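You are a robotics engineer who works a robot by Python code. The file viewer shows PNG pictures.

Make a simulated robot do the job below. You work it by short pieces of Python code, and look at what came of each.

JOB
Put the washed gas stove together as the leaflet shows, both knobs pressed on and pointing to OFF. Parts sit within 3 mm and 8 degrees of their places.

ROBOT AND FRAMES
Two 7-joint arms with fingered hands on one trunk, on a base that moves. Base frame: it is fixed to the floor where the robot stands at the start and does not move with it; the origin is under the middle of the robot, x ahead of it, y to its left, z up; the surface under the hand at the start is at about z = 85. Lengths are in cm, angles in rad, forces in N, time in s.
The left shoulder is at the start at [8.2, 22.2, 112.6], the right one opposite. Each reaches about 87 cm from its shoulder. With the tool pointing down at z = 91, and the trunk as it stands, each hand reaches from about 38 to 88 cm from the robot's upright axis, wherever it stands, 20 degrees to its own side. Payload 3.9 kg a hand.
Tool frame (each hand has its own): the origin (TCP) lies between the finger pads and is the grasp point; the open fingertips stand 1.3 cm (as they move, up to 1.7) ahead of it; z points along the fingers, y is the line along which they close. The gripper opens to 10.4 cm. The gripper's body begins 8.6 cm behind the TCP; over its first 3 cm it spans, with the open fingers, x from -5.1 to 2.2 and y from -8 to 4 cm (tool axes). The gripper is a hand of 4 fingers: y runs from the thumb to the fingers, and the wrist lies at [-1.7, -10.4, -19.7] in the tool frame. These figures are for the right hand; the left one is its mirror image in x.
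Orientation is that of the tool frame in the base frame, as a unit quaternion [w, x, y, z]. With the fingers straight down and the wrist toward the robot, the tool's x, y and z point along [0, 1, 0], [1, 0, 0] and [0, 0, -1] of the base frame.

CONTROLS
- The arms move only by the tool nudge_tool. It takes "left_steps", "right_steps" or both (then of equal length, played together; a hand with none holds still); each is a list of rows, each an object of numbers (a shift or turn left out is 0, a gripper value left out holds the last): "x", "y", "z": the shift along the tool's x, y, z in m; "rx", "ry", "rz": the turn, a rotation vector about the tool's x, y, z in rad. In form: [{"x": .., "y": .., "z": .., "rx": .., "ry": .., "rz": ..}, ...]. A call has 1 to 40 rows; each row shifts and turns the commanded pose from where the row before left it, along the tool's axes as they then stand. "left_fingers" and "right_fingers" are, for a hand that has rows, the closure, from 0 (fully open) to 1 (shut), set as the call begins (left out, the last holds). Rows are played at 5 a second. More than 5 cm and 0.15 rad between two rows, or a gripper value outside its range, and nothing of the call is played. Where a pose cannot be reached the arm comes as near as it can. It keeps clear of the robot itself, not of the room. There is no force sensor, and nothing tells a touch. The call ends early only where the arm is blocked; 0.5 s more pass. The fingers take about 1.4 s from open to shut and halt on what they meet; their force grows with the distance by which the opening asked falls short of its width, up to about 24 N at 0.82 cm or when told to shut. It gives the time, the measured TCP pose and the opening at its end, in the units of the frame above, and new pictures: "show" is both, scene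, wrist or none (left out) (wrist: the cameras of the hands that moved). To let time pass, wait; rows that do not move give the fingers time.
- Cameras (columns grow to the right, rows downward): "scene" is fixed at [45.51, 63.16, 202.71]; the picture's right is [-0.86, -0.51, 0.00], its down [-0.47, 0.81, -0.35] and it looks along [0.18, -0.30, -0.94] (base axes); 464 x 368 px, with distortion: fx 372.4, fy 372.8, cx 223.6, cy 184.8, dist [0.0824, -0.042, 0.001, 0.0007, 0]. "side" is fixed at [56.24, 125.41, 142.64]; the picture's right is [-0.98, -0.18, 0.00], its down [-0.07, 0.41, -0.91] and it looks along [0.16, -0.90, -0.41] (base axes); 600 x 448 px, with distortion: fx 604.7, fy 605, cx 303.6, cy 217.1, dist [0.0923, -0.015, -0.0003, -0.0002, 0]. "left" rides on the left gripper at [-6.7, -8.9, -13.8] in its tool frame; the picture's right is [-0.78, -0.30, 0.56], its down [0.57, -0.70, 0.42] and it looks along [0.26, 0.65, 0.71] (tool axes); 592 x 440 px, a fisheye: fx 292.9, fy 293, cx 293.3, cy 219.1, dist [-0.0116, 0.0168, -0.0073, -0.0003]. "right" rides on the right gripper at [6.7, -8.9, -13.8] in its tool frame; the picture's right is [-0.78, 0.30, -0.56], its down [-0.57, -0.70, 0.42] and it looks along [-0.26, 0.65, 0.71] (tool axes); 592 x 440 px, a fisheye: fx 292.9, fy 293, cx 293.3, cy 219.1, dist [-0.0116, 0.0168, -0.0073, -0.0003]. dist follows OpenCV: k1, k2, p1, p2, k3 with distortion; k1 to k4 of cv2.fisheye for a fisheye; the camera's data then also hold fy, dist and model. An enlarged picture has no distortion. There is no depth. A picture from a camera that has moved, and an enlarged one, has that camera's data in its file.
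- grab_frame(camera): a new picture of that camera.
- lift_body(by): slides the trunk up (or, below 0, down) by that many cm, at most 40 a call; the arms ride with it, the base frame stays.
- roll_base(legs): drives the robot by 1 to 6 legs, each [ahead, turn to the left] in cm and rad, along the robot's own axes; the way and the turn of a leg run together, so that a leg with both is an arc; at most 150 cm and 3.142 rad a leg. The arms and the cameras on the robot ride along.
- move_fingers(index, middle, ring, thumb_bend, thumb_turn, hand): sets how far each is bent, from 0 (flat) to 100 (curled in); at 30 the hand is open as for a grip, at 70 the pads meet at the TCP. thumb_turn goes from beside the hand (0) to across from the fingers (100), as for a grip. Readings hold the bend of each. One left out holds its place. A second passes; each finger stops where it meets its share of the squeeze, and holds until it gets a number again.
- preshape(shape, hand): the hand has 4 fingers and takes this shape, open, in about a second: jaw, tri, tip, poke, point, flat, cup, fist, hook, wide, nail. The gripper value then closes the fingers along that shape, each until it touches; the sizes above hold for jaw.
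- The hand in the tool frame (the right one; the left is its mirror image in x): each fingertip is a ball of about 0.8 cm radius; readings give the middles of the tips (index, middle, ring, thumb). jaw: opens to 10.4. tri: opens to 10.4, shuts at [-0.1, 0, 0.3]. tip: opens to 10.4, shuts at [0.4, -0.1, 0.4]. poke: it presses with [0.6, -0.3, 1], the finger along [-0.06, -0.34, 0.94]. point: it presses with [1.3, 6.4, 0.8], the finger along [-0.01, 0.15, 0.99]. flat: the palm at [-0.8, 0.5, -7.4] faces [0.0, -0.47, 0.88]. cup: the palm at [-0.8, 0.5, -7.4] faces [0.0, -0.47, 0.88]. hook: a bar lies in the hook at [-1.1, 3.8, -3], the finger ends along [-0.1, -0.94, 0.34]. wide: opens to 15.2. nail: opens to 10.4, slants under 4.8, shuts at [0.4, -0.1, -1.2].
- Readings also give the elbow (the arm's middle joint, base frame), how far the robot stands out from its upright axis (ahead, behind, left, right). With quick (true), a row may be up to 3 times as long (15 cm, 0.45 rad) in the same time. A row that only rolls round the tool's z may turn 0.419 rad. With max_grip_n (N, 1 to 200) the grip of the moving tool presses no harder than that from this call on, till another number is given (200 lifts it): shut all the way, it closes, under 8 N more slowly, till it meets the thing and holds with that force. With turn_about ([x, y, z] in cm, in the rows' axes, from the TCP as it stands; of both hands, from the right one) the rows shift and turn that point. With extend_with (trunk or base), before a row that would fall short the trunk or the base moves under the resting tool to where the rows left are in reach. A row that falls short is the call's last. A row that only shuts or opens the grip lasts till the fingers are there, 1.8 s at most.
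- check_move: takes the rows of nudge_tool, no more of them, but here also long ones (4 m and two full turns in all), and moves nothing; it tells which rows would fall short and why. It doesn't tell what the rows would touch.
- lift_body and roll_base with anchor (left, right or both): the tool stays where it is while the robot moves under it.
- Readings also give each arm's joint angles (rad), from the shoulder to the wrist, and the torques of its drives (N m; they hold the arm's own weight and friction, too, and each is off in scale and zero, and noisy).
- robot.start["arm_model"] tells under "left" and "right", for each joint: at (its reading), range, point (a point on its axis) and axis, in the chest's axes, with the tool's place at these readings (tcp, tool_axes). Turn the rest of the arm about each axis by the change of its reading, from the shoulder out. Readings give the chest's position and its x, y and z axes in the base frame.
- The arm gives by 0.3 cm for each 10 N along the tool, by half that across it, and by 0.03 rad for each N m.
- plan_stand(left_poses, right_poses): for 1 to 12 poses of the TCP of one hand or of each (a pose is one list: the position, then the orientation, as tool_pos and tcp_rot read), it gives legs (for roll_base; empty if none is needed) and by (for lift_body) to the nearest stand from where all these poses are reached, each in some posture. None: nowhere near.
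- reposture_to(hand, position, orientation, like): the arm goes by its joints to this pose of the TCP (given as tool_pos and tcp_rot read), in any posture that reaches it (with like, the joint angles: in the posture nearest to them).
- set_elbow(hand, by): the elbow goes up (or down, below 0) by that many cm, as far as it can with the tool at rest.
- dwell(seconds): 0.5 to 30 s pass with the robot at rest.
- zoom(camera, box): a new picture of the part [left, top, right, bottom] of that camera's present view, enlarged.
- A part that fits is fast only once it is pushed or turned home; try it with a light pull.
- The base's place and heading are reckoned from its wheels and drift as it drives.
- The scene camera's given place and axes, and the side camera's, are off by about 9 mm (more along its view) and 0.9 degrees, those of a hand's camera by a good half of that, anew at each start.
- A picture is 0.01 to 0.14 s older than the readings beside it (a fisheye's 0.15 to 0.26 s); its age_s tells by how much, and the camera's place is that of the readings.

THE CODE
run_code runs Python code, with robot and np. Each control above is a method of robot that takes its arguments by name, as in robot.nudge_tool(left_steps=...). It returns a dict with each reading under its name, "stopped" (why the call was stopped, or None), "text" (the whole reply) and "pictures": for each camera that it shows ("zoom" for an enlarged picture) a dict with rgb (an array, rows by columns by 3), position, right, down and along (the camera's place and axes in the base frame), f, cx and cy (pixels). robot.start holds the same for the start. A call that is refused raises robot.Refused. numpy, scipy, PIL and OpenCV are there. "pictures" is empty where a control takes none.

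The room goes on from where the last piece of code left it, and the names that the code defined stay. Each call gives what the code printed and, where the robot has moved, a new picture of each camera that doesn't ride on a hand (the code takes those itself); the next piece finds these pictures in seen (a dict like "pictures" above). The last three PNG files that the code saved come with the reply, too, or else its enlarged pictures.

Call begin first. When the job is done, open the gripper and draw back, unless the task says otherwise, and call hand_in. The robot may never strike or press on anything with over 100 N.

Request:
begin()

```text
The code runs in /workdir/runs/start0.
t: 0.0
left_tool_pos: [49.88, 34.32, 115.52]
left_tcp_rot: [0.0, 0.707, 0.707, 0.0]
left_gripper_width: 10.37
left_shape: jaw
left_bend: [30.0, 30.0, 30.0, 30.0, 98.0]
left_fingertips: [[-1.14, 5.84, 0.29], [1.07, 5.95, 0.38], [3.48, 5.99, -0.01], [0.0, -6.06, 0.09]]
left_joint angles: [0.623, 1.223, 0.195, 2.129, 1.286, -1.901, 0.635]
left_joint torques: [10.59, 10.06, 7.18, 0.38, -0.99, 0.66, 0.01]
left_elbow: [20.29, 48.06, 108.17]
right_tool_pos: [60.55, -2.69, 117.83]
right_tcp_rot: [0.0, 0.707, 0.707, -0.001]
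right_gripper_width: 10.35
right_shape: jaw
right_bend: [30.0, 30.0, 30.0, 30.0, 98.0]
right_fingertips: [[1.11, 5.94, 0.29], [-1.13, 6.01, 0.4], [-3.51, 5.92, 0.01], [0.0, -6.02, 0.05]]
right_joint angles: [1.77, 0.845, -1.004, 1.337, -1.845, 1.613, -2.302]
right_joint torques: [17.31, 5.26, 7.54, -1.25, 0.15, -0.5, -0.12]
right_elbow: [34.12, -31.76, 125.12]
trunk travel left (down, up): [-57.5, 36.5]
robot x, y, heading: [0.29, 0.22, -0.003]
stands out: [68.3, 23.5, 56.1, 39.4]
chest position: [0.11, 0.1, 112.32]
chest axes: [[1.0, 0.0, -0.0002], [0.0, 1.0, -0.0001], [0.0002, 0.0001, 1.0]]
at 0 s; pictures: scene, side
```

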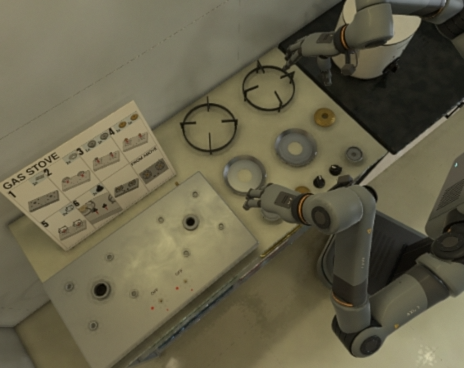

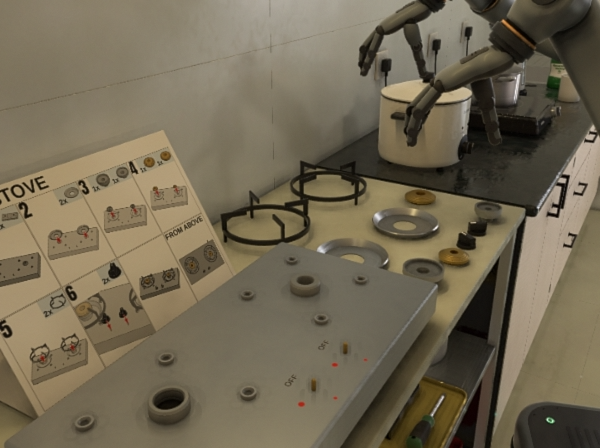

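```python
from PIL import Image
import cv2
def save(p,name):
    Image.fromarray(p['rgb']).save(name)
print(robot.start.keys())
r=robot.zoom(camera='scene',box=[0,90,185,255]); save(r['pictures']['zoom'],'a.png'); print({k:v for k,v in r['pictures']['zoom'].items() if k!='rgb'}, r['pictures']['zoom']['rgb'].shape)
r=robot.zoom(camera='side',box=[0,120,240,420]); save(r['pictures']['zoom'],'b.png')
r=robot.zoom(camera='scene',box=[170,50,390,240]); save(r['pictures']['zoom'],'c.png')
print(r['text'])
```

```text
dict_keys(['stopped', 'text', 't', 'left_tool_pos', 'left_tcp_rot', 'left_gripper_width', 'left_shape', 'left_bend', 'left_fingertips', 'left_joint angles', 'left_joint torques', 'left_elbow', 'right_tool_pos', 'right_tcp_rot', 'right_gripper_width', 'right_shape', 'right_bend', 'right_fingertips', 'right_joint angles', 'right_joint torques', 'right_elbow', 'trunk travel left (down, up)', 'robot x, y, heading', 'stands out', 'chest position', 'chest axes', 'pictures', 'arm_model'])
{'position': array([ 45.51,  63.16, 202.71]), 'right': array([-0.8623, -0.5063,  0.    ]), 'down': array([-0.4748,  0.8086, -0.3474]), 'along': array([ 0.1759, -0.2996, -0.9377]), 'f': 848.5, 'cx': 524.8, 'cy': 214.6, 'age_s': 0.037} (374, 464, 3)
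1.99 times; it has an f, cx and cy of its own
at 0 s; pictures: a.png, b.png, c.png
```

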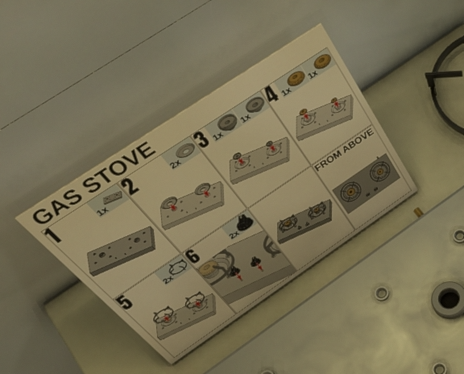

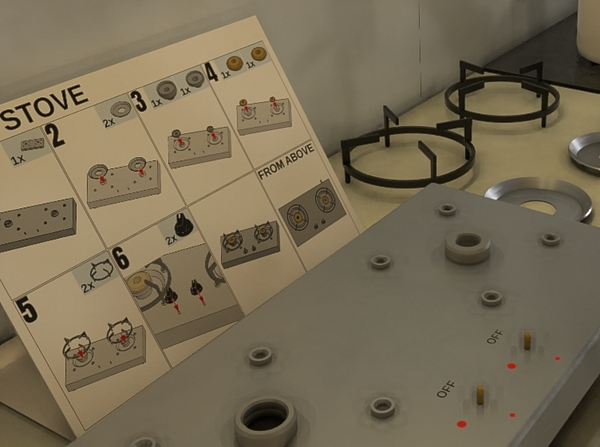

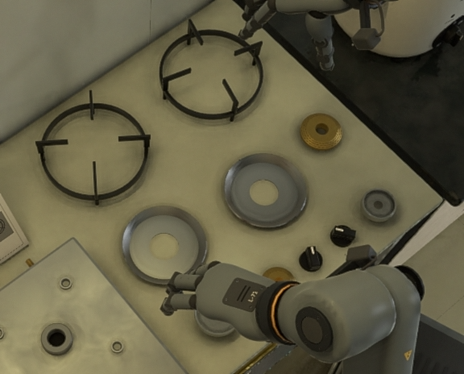

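```python
def Z(cam,box,name=None,scale=1):
    r=robot.zoom(camera=cam,box=box); p=r['pictures']['zoom']
    if name:
        im=Image.fromarray(p['rgb'])
        if scale!=1: im=im.resize((int(im.width*scale),int(im.height*scale)),Image.LANCZOS)
        im.save(name)
    return p
p=Z('side',[85,145,190,240],'a.png',1.7)
p=Z('side',[130,210,235,305],'b.png',1.7)
p=Z('side',[55,250,160,350],'c.png',1.7)
```

```text
at 0 s; pictures: a.png, b.png, c.png
```

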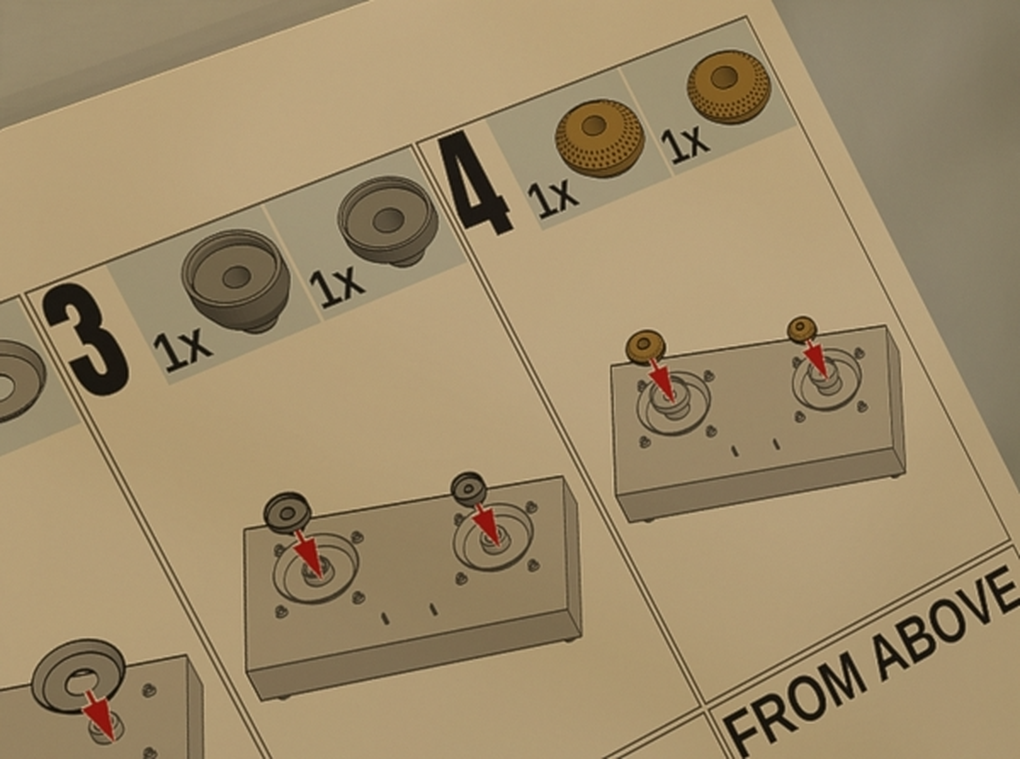

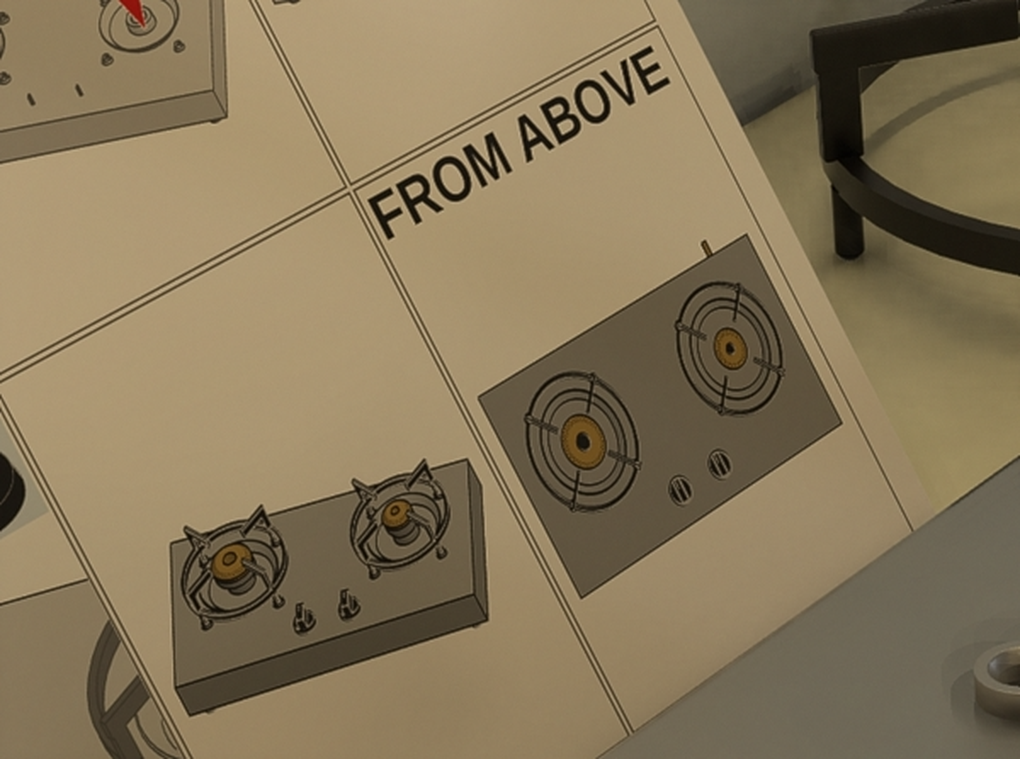

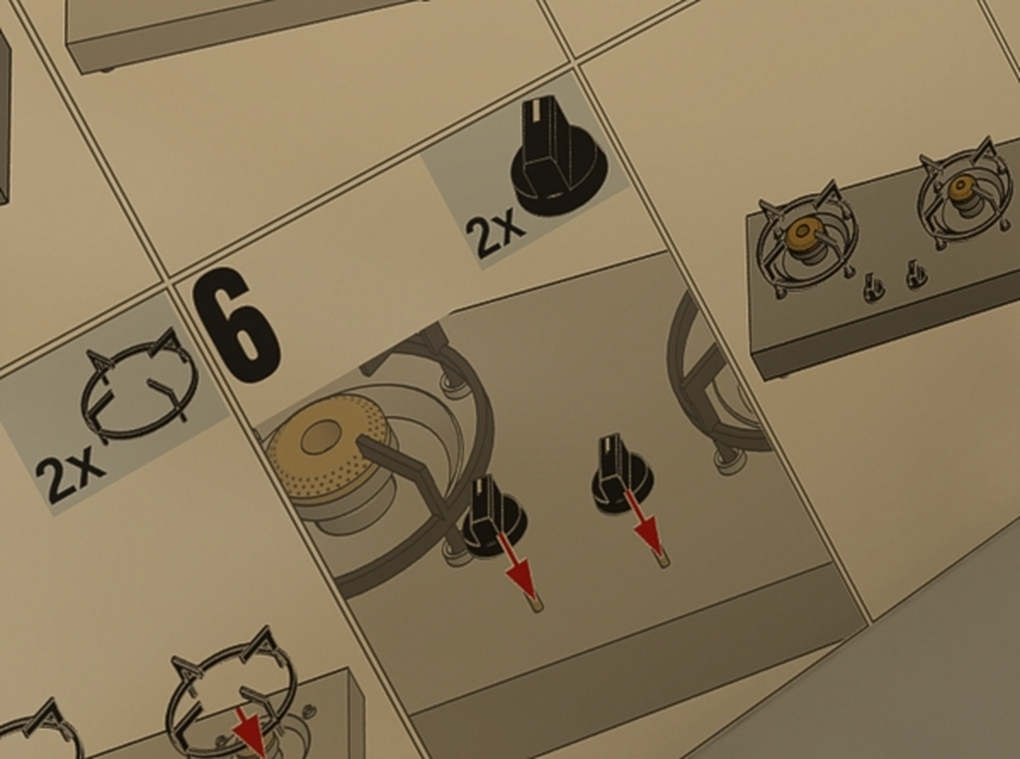

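```python
p=Z('side',[390,170,520,290],'a.png',1.7)
p=Z('side',[260,320,380,420],'b.png',1.7)
p=Z('side',[210,150,380,280],'c.png',1.7)
```

```text
at 0 s; pictures: a.png, b.png, c.png
```

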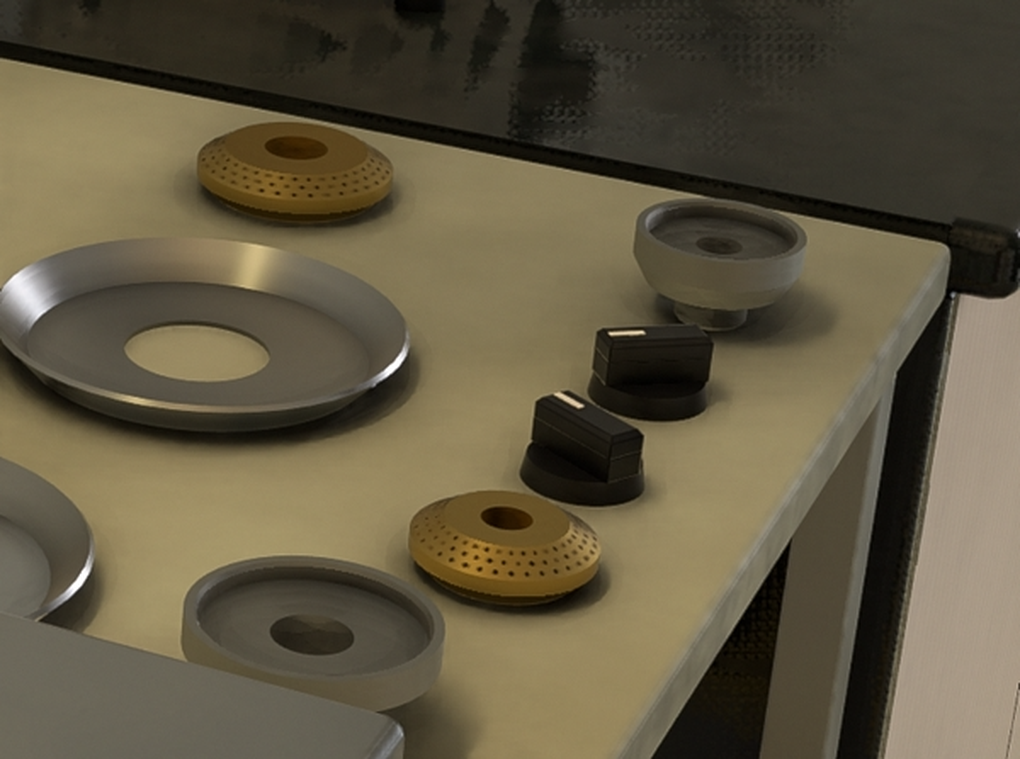

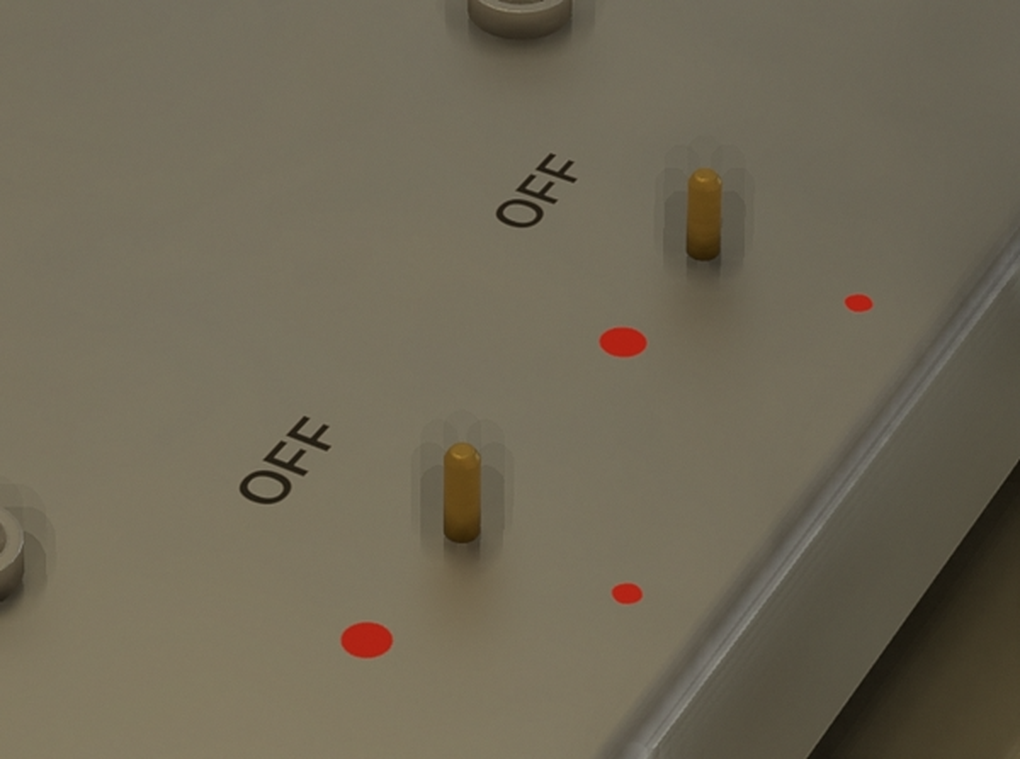

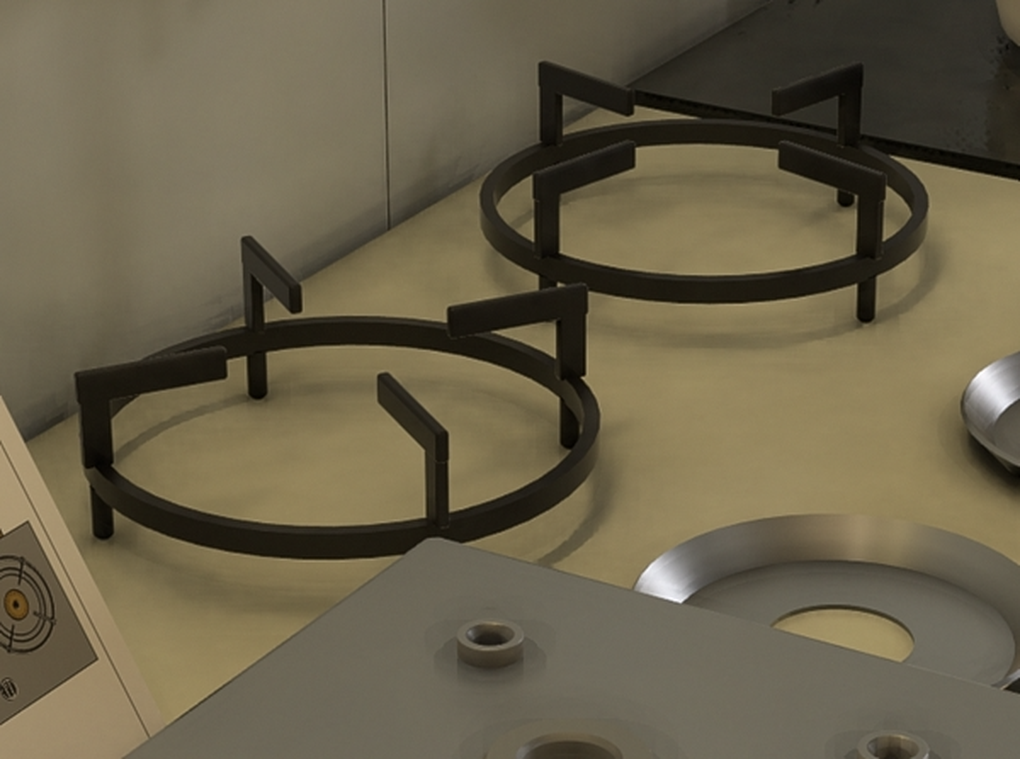

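```python
p=Z('side',[0,180,115,300],'a.png',1.5)
r=robot.grab_frame(camera='left'); save(r['pictures']['left'],'b.png'); print({k:v for k,v in r['pictures']['left'].items() if k!='rgb'})
r=robot.grab_frame(camera='right'); save(r['pictures']['right'],'c.png')
print(robot.start['arm_model'])
print({k:v for k,v in robot.start['pictures']['scene'].items() if k!='rgb'})
```

```text
{'position': array([ 41.09,  27.85, 129.15]), 'right': array([-0.2975, -0.7756, -0.5568]), 'down': array([-0.7012,  0.5733, -0.4238]), 'along': array([ 0.6479,  0.2643, -0.7144]), 'f': 292.9, 'cx': 293.3, 'cy': 219.1, 'fy': 293.0, 'dist': array([-0.0116,  0.0168, -0.0073, -0.0003]), 'model': 'fisheye', 'age_s': 0.231}
{'left': {'at': [0.62326, 1.224, 0.19495, 2.12948, 1.28701, -1.90154, 0.63513], 'range': [[-1.15192, 2.96706], [-0.40143, 2.56563], [-2.56563, 2.56563], [0.03491, 2.51327], [-2.86234, 2.86234], [-2.00713, 2.00713], [-3.00197, 3.00197]], 'point': [[6.98, 15.34, 0.01], [8.18, 22.18, 0.38], [11.23, 30.05, -1.63], [20.45, 48.13, -4.22], [26.95, 44.14, 4.13], [39.43, 36.09, 22.96], [42.74, 36.09, 18.56]], 'axis': [[0.0001, -0.9553, -0.2956], [0.8119, -0.1725, 0.5577], [-0.3517, -0.907, 0.2315], [0.6144, -0.4102, -0.674], [-0.4124, 0.5613, -0.7175], [-0.4738, -0.8049, -0.3573], [-0.602, -0.0001, 0.7985]], 'slides': [False, False, False, False, False, False, False], 'tcp': [49.88, 34.41, 3.3], 'tool_axes': [[0.0, 1.0, 0.0001], [1.0, 0.0, 0.0003], [0.0003, 0.0001, -1.0]]}, 'right': {'at': [1.76994, 0.84509, -1.00356, 1.3371, -1.84446, 1.61286, -2.30261], 'range': [[-1.15192, 2.96706], [-0.40143, 2.56563], [-2.56563, 2.56563], [0.03491, 2.51327], [-2.86234, 2.86234], [-2.00713, 2.00713], [-3.00197, 3.00197]], 'point': [[6.98, -15.37, 0.01], [8.99, -21.59, 2.36], [16.26, -25.45, 5.09], [34.19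, -31.88, 12.58], [41.93, -25.66, 17.98], [50.04, -4.32, 25.32], [53.35, -4.32, 20.93]], 'axis': [[-0.0001, -0.9554, 0.2954], [0.198, -0.2896, -0.9365], [0.8381, -0.4454, 0.315], [-0.4401, -0.211, 0.8728], [0.5076, 0.7433, 0.4357], [-0.5942, 0.6682, -0.4477], [0.602, 0.0003, -0.7985]], 'slides': [False, False, False, False, False, False, False], 'tcp': [60.48, -2.63, 5.67], 'tool_axes': [[-0.0002, 1.0, 0.0002], [1.0, 0.0002, 0.0002], [0.0002, 0.0002, -1.0]]}}
{'position': array([ 45.51,  63.16, 202.71]), 'right': array([-0.8623, -0.5063,  0.    ]), 'down': array([-0.4748,  0.8086, -0.3474]), 'along': array([ 0.1759, -0.2996, -0.9377]), 'f': 372.4, 'cx': 223.6, 'cy': 184.8, 'fy': 372.8, 'dist': array([ 0.0824, -0.042 ,  0.001 ,  0.0007,  0.    ]), 'model': 'radial', 'age_s': 0.037}
at 0 s; pictures: a.png, b.png, c.png
```

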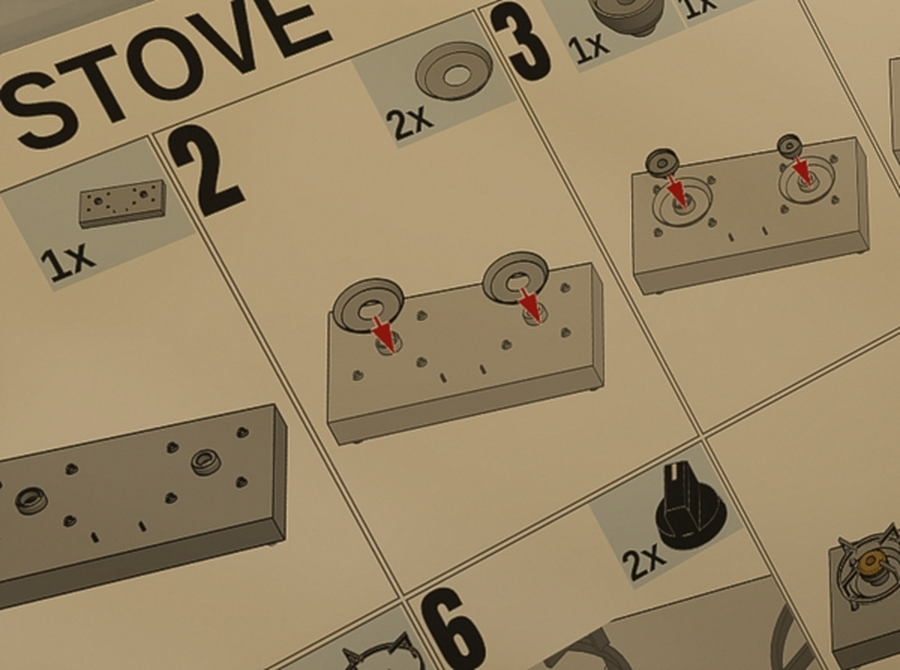

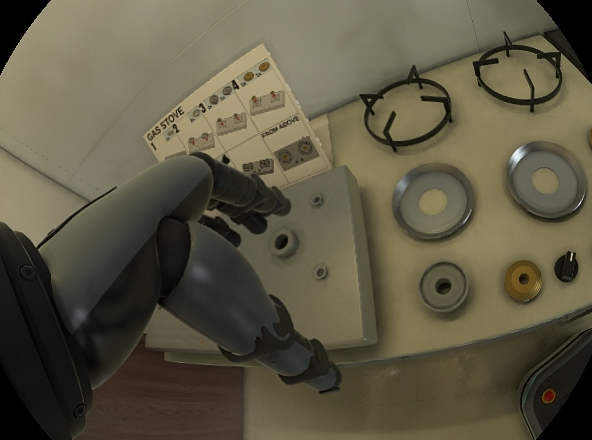

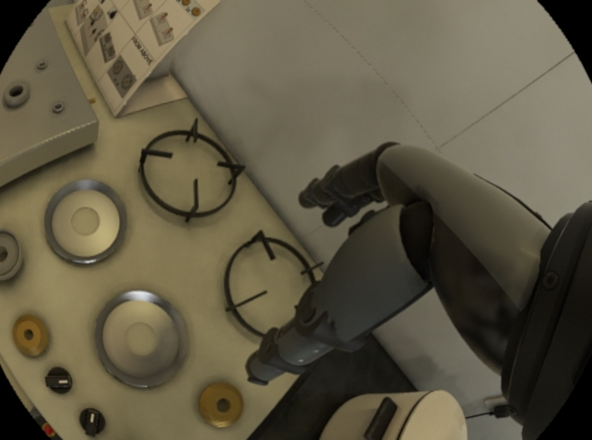

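```python
from scipy.spatial.transform import Rotation as Rot
from scipy.optimize import least_squares
np.set_printoptions(precision=2,suppress=True,linewidth=150)
def camR(p):
    R=np.array([p['right'],p['down'],p['along']],float).T
    U,_,Vt=np.linalg.svd(R); return U@Vt
def cdir(p,uv):
    uv=np.atleast_2d(np.array(uv,float))
    K=np.array([[p['f'],0,p['cx']],[0,p.get('fy',p['f']),p['cy']],[0,0,1]],float)
    m=p.get('model')
    if m=='fisheye': n=cv2.fisheye.undistortPoints(uv[None],K,np.array(p['dist'],float))[0]
    elif m=='radial': n=cv2.undistortPoints(uv[None],K,np.array(p['dist'],float)).reshape(-1,2)
    else: n=(uv-[p['cx'],p['cy']])/p['f']
    d=np.c_[n,np.ones(len(n))]; return d/np.linalg.norm(d,axis=1)[:,None]
def cproj(p,Xc):
    Xc=np.atleast_2d(Xc).astype(float)
    K=np.array([[p['f'],0,p['cx']],[0,p.get('fy',p['f']),p['cy']],[0,0,1]],float)
    m=p.get('model')
    if m=='fisheye': return cv2.fisheye.projectPoints(Xc[None],np.zeros(3),np.zeros(3),K,np.array(p['dist'],float))[0][0]
    if m=='radial': return cv2.projectPoints(Xc,np.zeros(3),np.zeros(3),K,np.array(p['dist'],float))[0].reshape(-1,2)
    return Xc[:,:2]/Xc[:,2:]*p['f']+[p['cx'],p['cy']]
def ray0(p,uv): return np.array(p['position'],float),(camR(p)@cdir(p,uv).T).T
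def onz0(p,uv,z):
    o,d=ray0(p,uv); return o+d*((z-o[2])/d[:,2])[:,None]
def tri0(obs):
    A=np.zeros((3,3));b=np.zeros(3);L=[]
    for p,uv in obs:
        o,d=ray0(p,uv);d=d[0];M=np.eye(3)-np.outer(d,d);A+=M;b+=M@o;L.append((M,o))
    X=np.linalg.solve(A,b); return X,[round(float(np.linalg.norm(M@(X-o))),2) for M,o in L]
sc=robot.start['pictures']['scene']; sd=robot.start['pictures']['side']
L0=robot.grab_frame(camera='left')['pictures']['left']; R0=r['pictures']['right']
print('burnerR',tri0([(sc,(191,221)),(sd,(305,283)),(L0,(284,241)),(R0,(16,93))]))
print('burnerL',tri0([(sc,(101,289)),(sd,(169,399))]))
print('tray1',tri0([(sc,(245,176)),(L0,(433,202)),(R0,(85,221))]))
print('tray2',tri0([(sc,(295,148)),(sd,(404,226)),(L0,(545,181)),(R0,(140,339))]))
print('capBig',tri0([(sc,(324,116)),(sd,(420,194)),(R0,(221,406))]))
print('capSm',tri0([(sd,(454,254)),(L0,(524,279)),(R0,(29,334))]))
print('bodyBig',tri0([(sd,(424,268)),(L0,(444,286))]))
print('bodySm',tri0([(sd,(488,207)),(sc,(355,155))]))
print('knob1',tri0([(sd,(466,238)),(sc,(319,181)),(L0,(568,265)),(R0,(58,380))]))
print('knob2',tri0([(sd,(477,225)),(sc,(335,169)),(R0,(92,422))]))
print('stem',tri0([(sd,(345,349)),(sc,(185,281))]),tri0([(sd,(313,385)),(sc,(160,301))]))
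print('grates',onz0(sc,[(210,127),(268,87)],88))
print('table',onz0(sc,[(388,151),(275,47),(10,225)],85))
print('stove',onz0(sc,[(198,172),(257,242),(43,283)],93))
print('leaflet',tri0([(sd,(162,130)),(sc,(133,100)),(L0,(264,44))]))
```

```text
burnerR (array([70.27, 43.64, 93.96]), [1.78, 0.66, 0.22, 1.31])
burnerL (array([80.87, 72.62, 93.49]), [0.96, 0.96])
tray1 (array([64.39, 19.69, 86.81]), [1.7, 0.6, 1.75])
tray2 (array([55.19,  1.91, 85.42]), [2.22, 0.87, 0.61, 1.03])
capBig (array([ 51.74, -13.76,  86.98]), [1.96, 1.08, 0.91])
capSm (array([46.23, 16.21, 86.66]), [0.21, 0.45, 0.58])
bodyBig (array([51.77, 26.5 , 88.66]), [0.22, 0.22])
bodySm (array([36.25, -4.94, 88.39]), [1.76, 1.76])
knob1 (array([42.78,  9.35, 86.98]), [0.7, 2.1, 0.46, 1.2])
knob2 (array([40.  ,  2.49, 86.95]), [0.8, 2.02, 1.3])
stem (array([61.76, 58.86, 92.97]), [0.95, 0.95]) (array([64.8 , 66.91, 93.15]), [0.9, 0.9])
grates [[ 81.96  10.43  88.  ]
 [ 72.27 -14.09  88.  ]]
table [[ 25.19 -13.72  85.  ]
 [ 79.19 -33.32  85.  ]
 [119.23  71.59  85.  ]]
stove [[75.31 28.49 93.  ]
 [48.41 38.67 93.  ]
 [95.01 79.14 93.  ]]
leaflet (array([ 98.99,  25.5 , 111.37]), [1.24, 1.33, 0.4])
at 0 s; pictures: none, as the robot has not moved
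```

```python
p=Z('scene',[230,160,464,368],'a.png',2)
p2=Z('side',[380,230,600,448],'b.png',1.5)
print(tri0([(sd,(550,420)),(L0,(549,396))]))
Rdown=np.array([[0,1,0],[1,0,0],[0,0,-1.]]).T
def Rz(a): return Rot.from_euler('z',a).as_matrix()
def q_of(R): q=Rot.from_matrix(R).as_quat(); return [float(q[3]),float(q[0]),float(q[1]),float(q[2])]
def R_of(q): return Rot.from_quat([q[1],q[2],q[3],q[0]]).as_matrix()
q=q_of(Rz(-0.35)@Rdown)
pts=[[81,73,97],[70,43,97],[64,20,87],[55,2,87],[52,-14,87],[36,-5,88],[72,-14,90],[82,10,90],[65,67,96]]
for k in ('left_poses','right_poses'):
    r=robot.plan_stand(**{k:[list(map(float,P))+q for P in pts]}); print(r['text'])
```

```text
(array([21.67, 15.74, 49.3 ]), [1.26, 1.26])
legs: [[0.0, 1.326], [30.92, 0.0], [0.0, -2.374]]
by: 0.0
legs: [[0.0, 1.19], [40.39, 0.0], [0.0, -0.143]]
by: 0.0
at 0 s; pictures: scene, side, a.png, b.png
```

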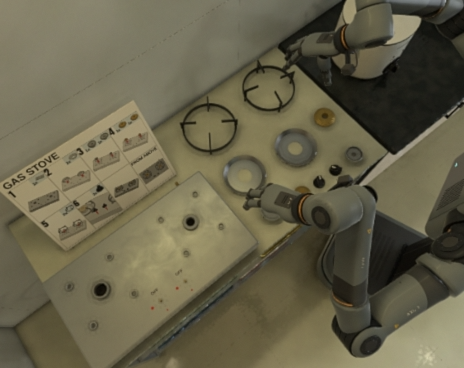

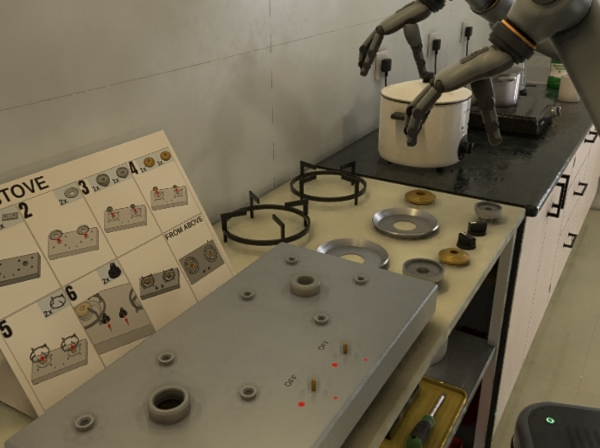

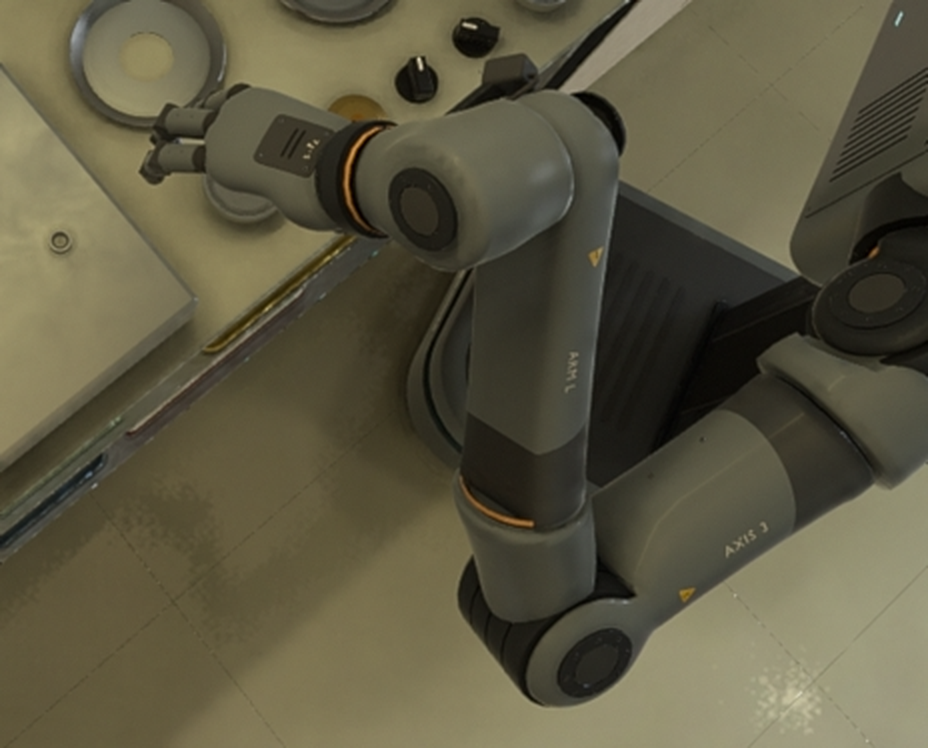

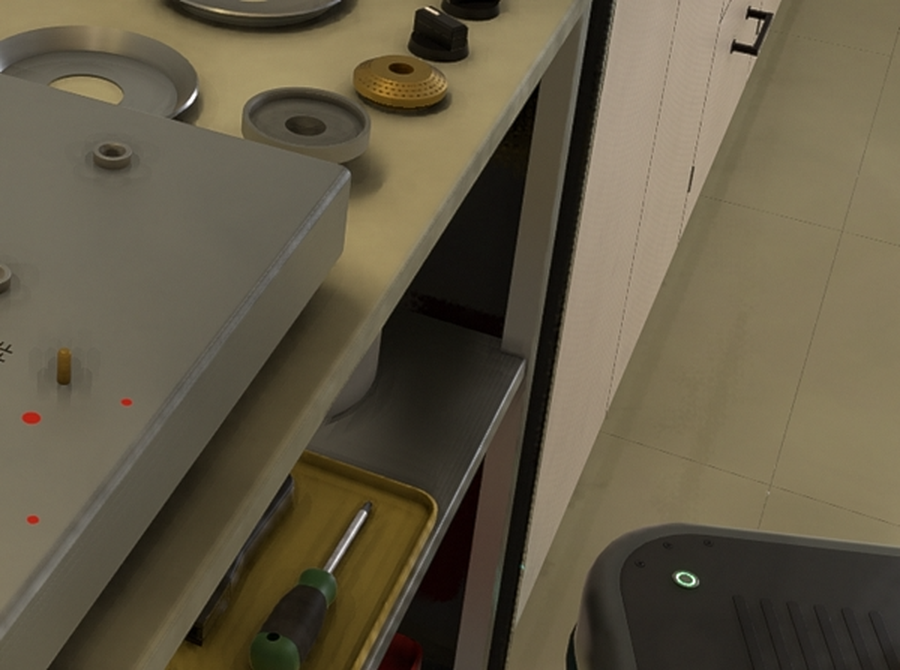

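```python
def ft(r,h='left'): return np.array(r[h+'_fingertips']).round(2).tolist(), r[h+'_bend'], r[h+'_gripper_width']
r=robot.preshape(shape='wide',hand='left'); print(r['text']); print('wide',ft(r))
for b in (20,10,0):
    r=robot.move_fingers(index=b,middle=b,ring=b,thumb_bend=b,thumb_turn=98,hand='left'); print(b,ft(r))
p=robot.grab_frame(camera='left')['pictures']['left']; save(p,'a.png')
Z('side',[340,0,600,200],'b.png',1.5)
```

```text
t: 0.9
left_tool_pos: [49.88, 34.33, 115.52]
left_tcp_rot: [0.0, 0.707, 0.707, 0.0]
left_gripper_width: 14.94
left_shape: wide
left_bend: [14.0, 16.0, 16.0, 2.0, 96.0]
left_fingertips: [[-1.53, 8.19, -1.27], [1.05, 8.27, -1.24], [3.66, 7.96, -1.26], [0.0, -8.31, -1.36]]
left_joint angles: [0.623, 1.223, 0.195, 2.129, 1.286, -1.901, 0.635]
left_joint torques: [10.6, 9.96, 7.13, 0.3, -1.01, 0.66, 0.01]
left_elbow: [20.29, 48.06, 108.17]
right_tool_pos: [60.55, -2.7, 117.83]
right_tcp_rot: [0.0, 0.707, 0.707, -0.001]
right_gripper_width: 10.35
right_shape: jaw
right_bend: [30.0, 30.0, 30.0, 30.0, 98.0]
right_fingertips: [[1.11, 5.94, 0.29], [-1.13, 6.01, 0.4], [-3.51, 5.92, 0.01], [0.0, -6.02, 0.05]]
right_joint angles: [1.77, 0.845, -1.004, 1.337, -1.845, 1.613, -2.302]
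right_joint torques: [17.36, 4.32, 7.48, -1.55, 0.16, -0.49, -0.13]
right_elbow: [34.12, -31.76, 125.12]
trunk travel left (down, up): [-57.5, 36.5]
robot x, y, heading: [0.29, 0.22, -0.003]
stands out: [68.3, 23.5, 56.1, 39.4]
chest position: [0.11, 0.1, 112.32]
chest axes: [[1.0, 0.0, -0.0002], [0.0, 1.0, -0.0001], [0.0002, 0.0001, 1.0]]
wide ([[-1.53, 8.19, -1.27], [1.05, 8.27, -1.24], [3.66, 7.96, -1.26], [0.0, -8.31, -1.36]], [14.0, 16.0, 16.0, 2.0, 96.0], 14.94)
20 ([[-1.42, 7.09, -0.28], [1.07, 7.63, -0.03], [3.55, 7.46, -0.5], [-0.38, -6.8, -0.15]], [22.0, 21.0, 20.0, 24.0, 95.0], 12.43)
10 ([[-1.55, 8.46, -1.17], [1.11, 9.25, -0.84], [3.63, 8.59, -1.27], [-0.5, -7.31, -0.39]], [10.0, 10.0, 10.0, 18.0, 94.0], 14.18)
0 ([[-1.69, 9.72, -2.58], [1.16, 10.53, -1.91], [3.9, 9.74, -2.36], [-0.48, -7.83, -0.67]], [0.0, 0.0, 0.0, 11.0, 93.0], 16.13)
at 4 s; pictures: scene, side, a.png, b.png
```

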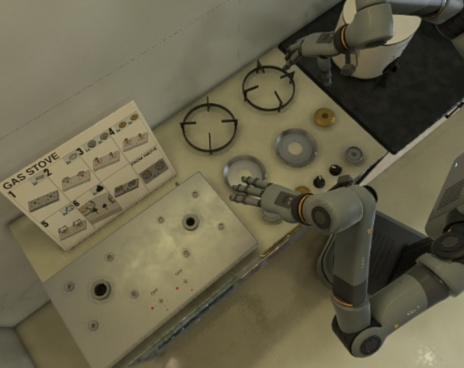

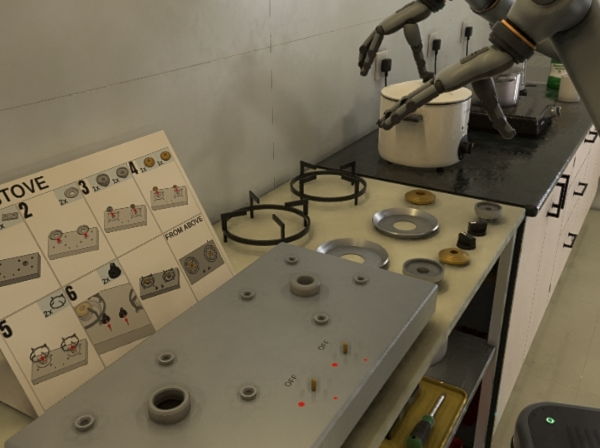

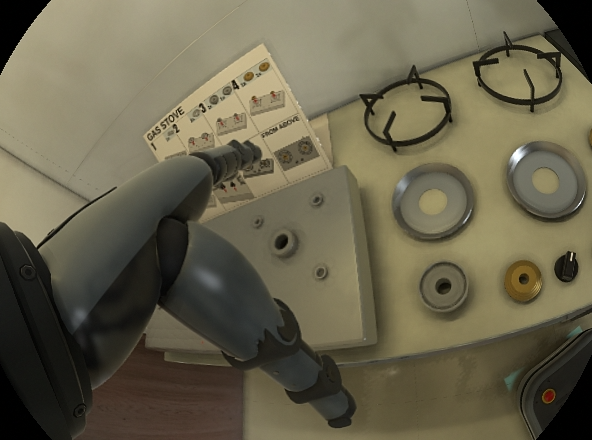

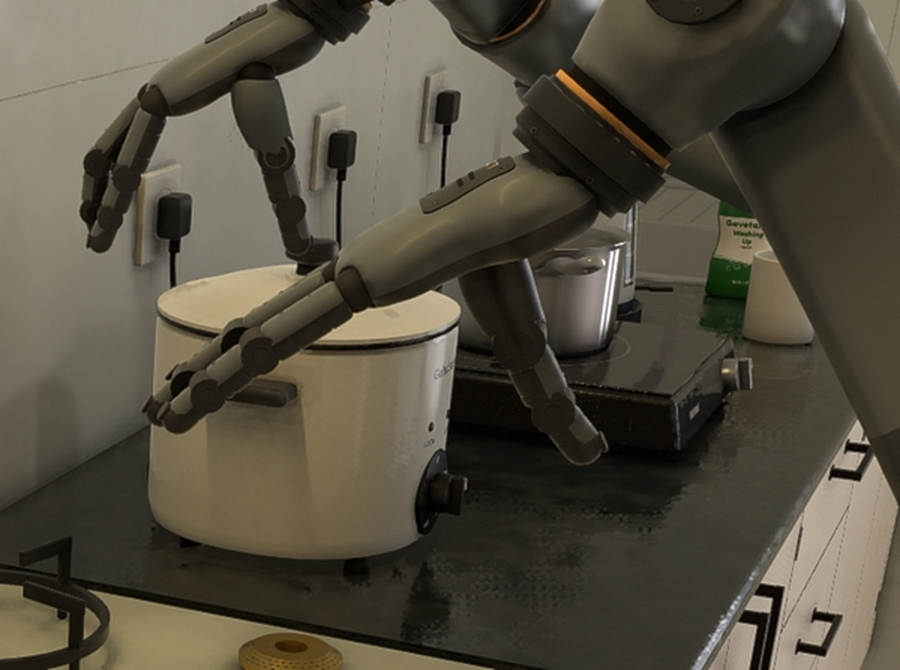

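```python
ST={'r':None}
def upd(r):
    ST['r']=r
    if r.get('stopped'): print('STOPPED:',r['stopped'])
    return r
upd(robot.preshape(shape='jaw',hand='left'))
def pose(h):
    r=ST['r']; return np.array(r[h+'_tool_pos'],float),R_of(r[h+'_tcp_rot'])
def mkrows(P0,R0,P1,R1,step=3.0,astep=0.1,n=None):
    rv=Rot.from_matrix(R0.T@R1).as_rotvec()
    if n is None: n=int(max(1,np.ceil(np.linalg.norm(P1-P0)/step),np.ceil(np.linalg.norm(rv)/astep)))
    rows=[];R=R0.copy();d=(P1-P0)/n/100;dR=Rot.from_rotvec(rv/n).as_matrix()
    for i in range(n):
        t=R.T@d; rows.append(dict(x=float(t[0]),y=float(t[1]),z=float(t[2]),rx=float(rv[0]/n),ry=float(rv[1]/n),rz=float(rv[2]/n))); R=R@dR
    return rows
def chk(h,P,R=None):
    P0,R0=pose(h); R=R0 if R is None else R
    rows=mkrows(P0,R0,np.array(P,float),R,4.5,0.14)[:40]
    return robot.check_move(**{h+'_steps':rows})['text']
def go0(h,P,R=None,step=3.0,astep=0.1,**kw):
    P0,R0=pose(h); R=R0 if R is None else R; P=np.array(P,float)
    rows=mkrows(P0,R0,P,R,step,astep)
    for i in range(0,len(rows),40):
        r=upd(robot.nudge_tool(**{h+'_steps':rows[i:i+40]},**kw))
        if r.get('stopped'): break
    P1,R1=pose(h); e=np.linalg.norm(P1-P); a=np.linalg.norm(Rot.from_matrix(R1.T@R).as_rotvec())
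    if e>0.25 or a>0.02: print('off',h,(P1-P).round(2),round(a,3),[l for l in r['text'].split('\n') if not l.startswith(('left_','right_','chest','trunk t','robot x','stands','t:'))])
    return r
print(chk('left',[55,25,106]))
p=Z('left',[380,150,500,250],'a.png',1.7); print({k:v for k,v in p.items() if k!='rgb'})
p=Z('left',[240,180,340,290],'b.png',1.7)
p=Z('left',[410,240,590,330],'c.png',1.7)
```

```text
every row is in reach
left fingertips at the last pose, as now bent (base frame): [[61.2, 23.8, 105.8], [61.4, 26.2, 105.6], [61.5, 28.6, 106.2], [49.0, 25.1, 105.9]]
{'position': array([ 41.09,  27.85, 129.15]), 'right': array([-0.3 , -0.78, -0.56]), 'down': array([-0.7 ,  0.57, -0.42]), 'along': array([ 0.65,  0.26, -0.71]), 'f': 1037.7, 'cx': -317.3, 'cy': 381.1, 'age_s': 0.227}
at 5 s; pictures: scene, side, a.png, b.png, c.png
```

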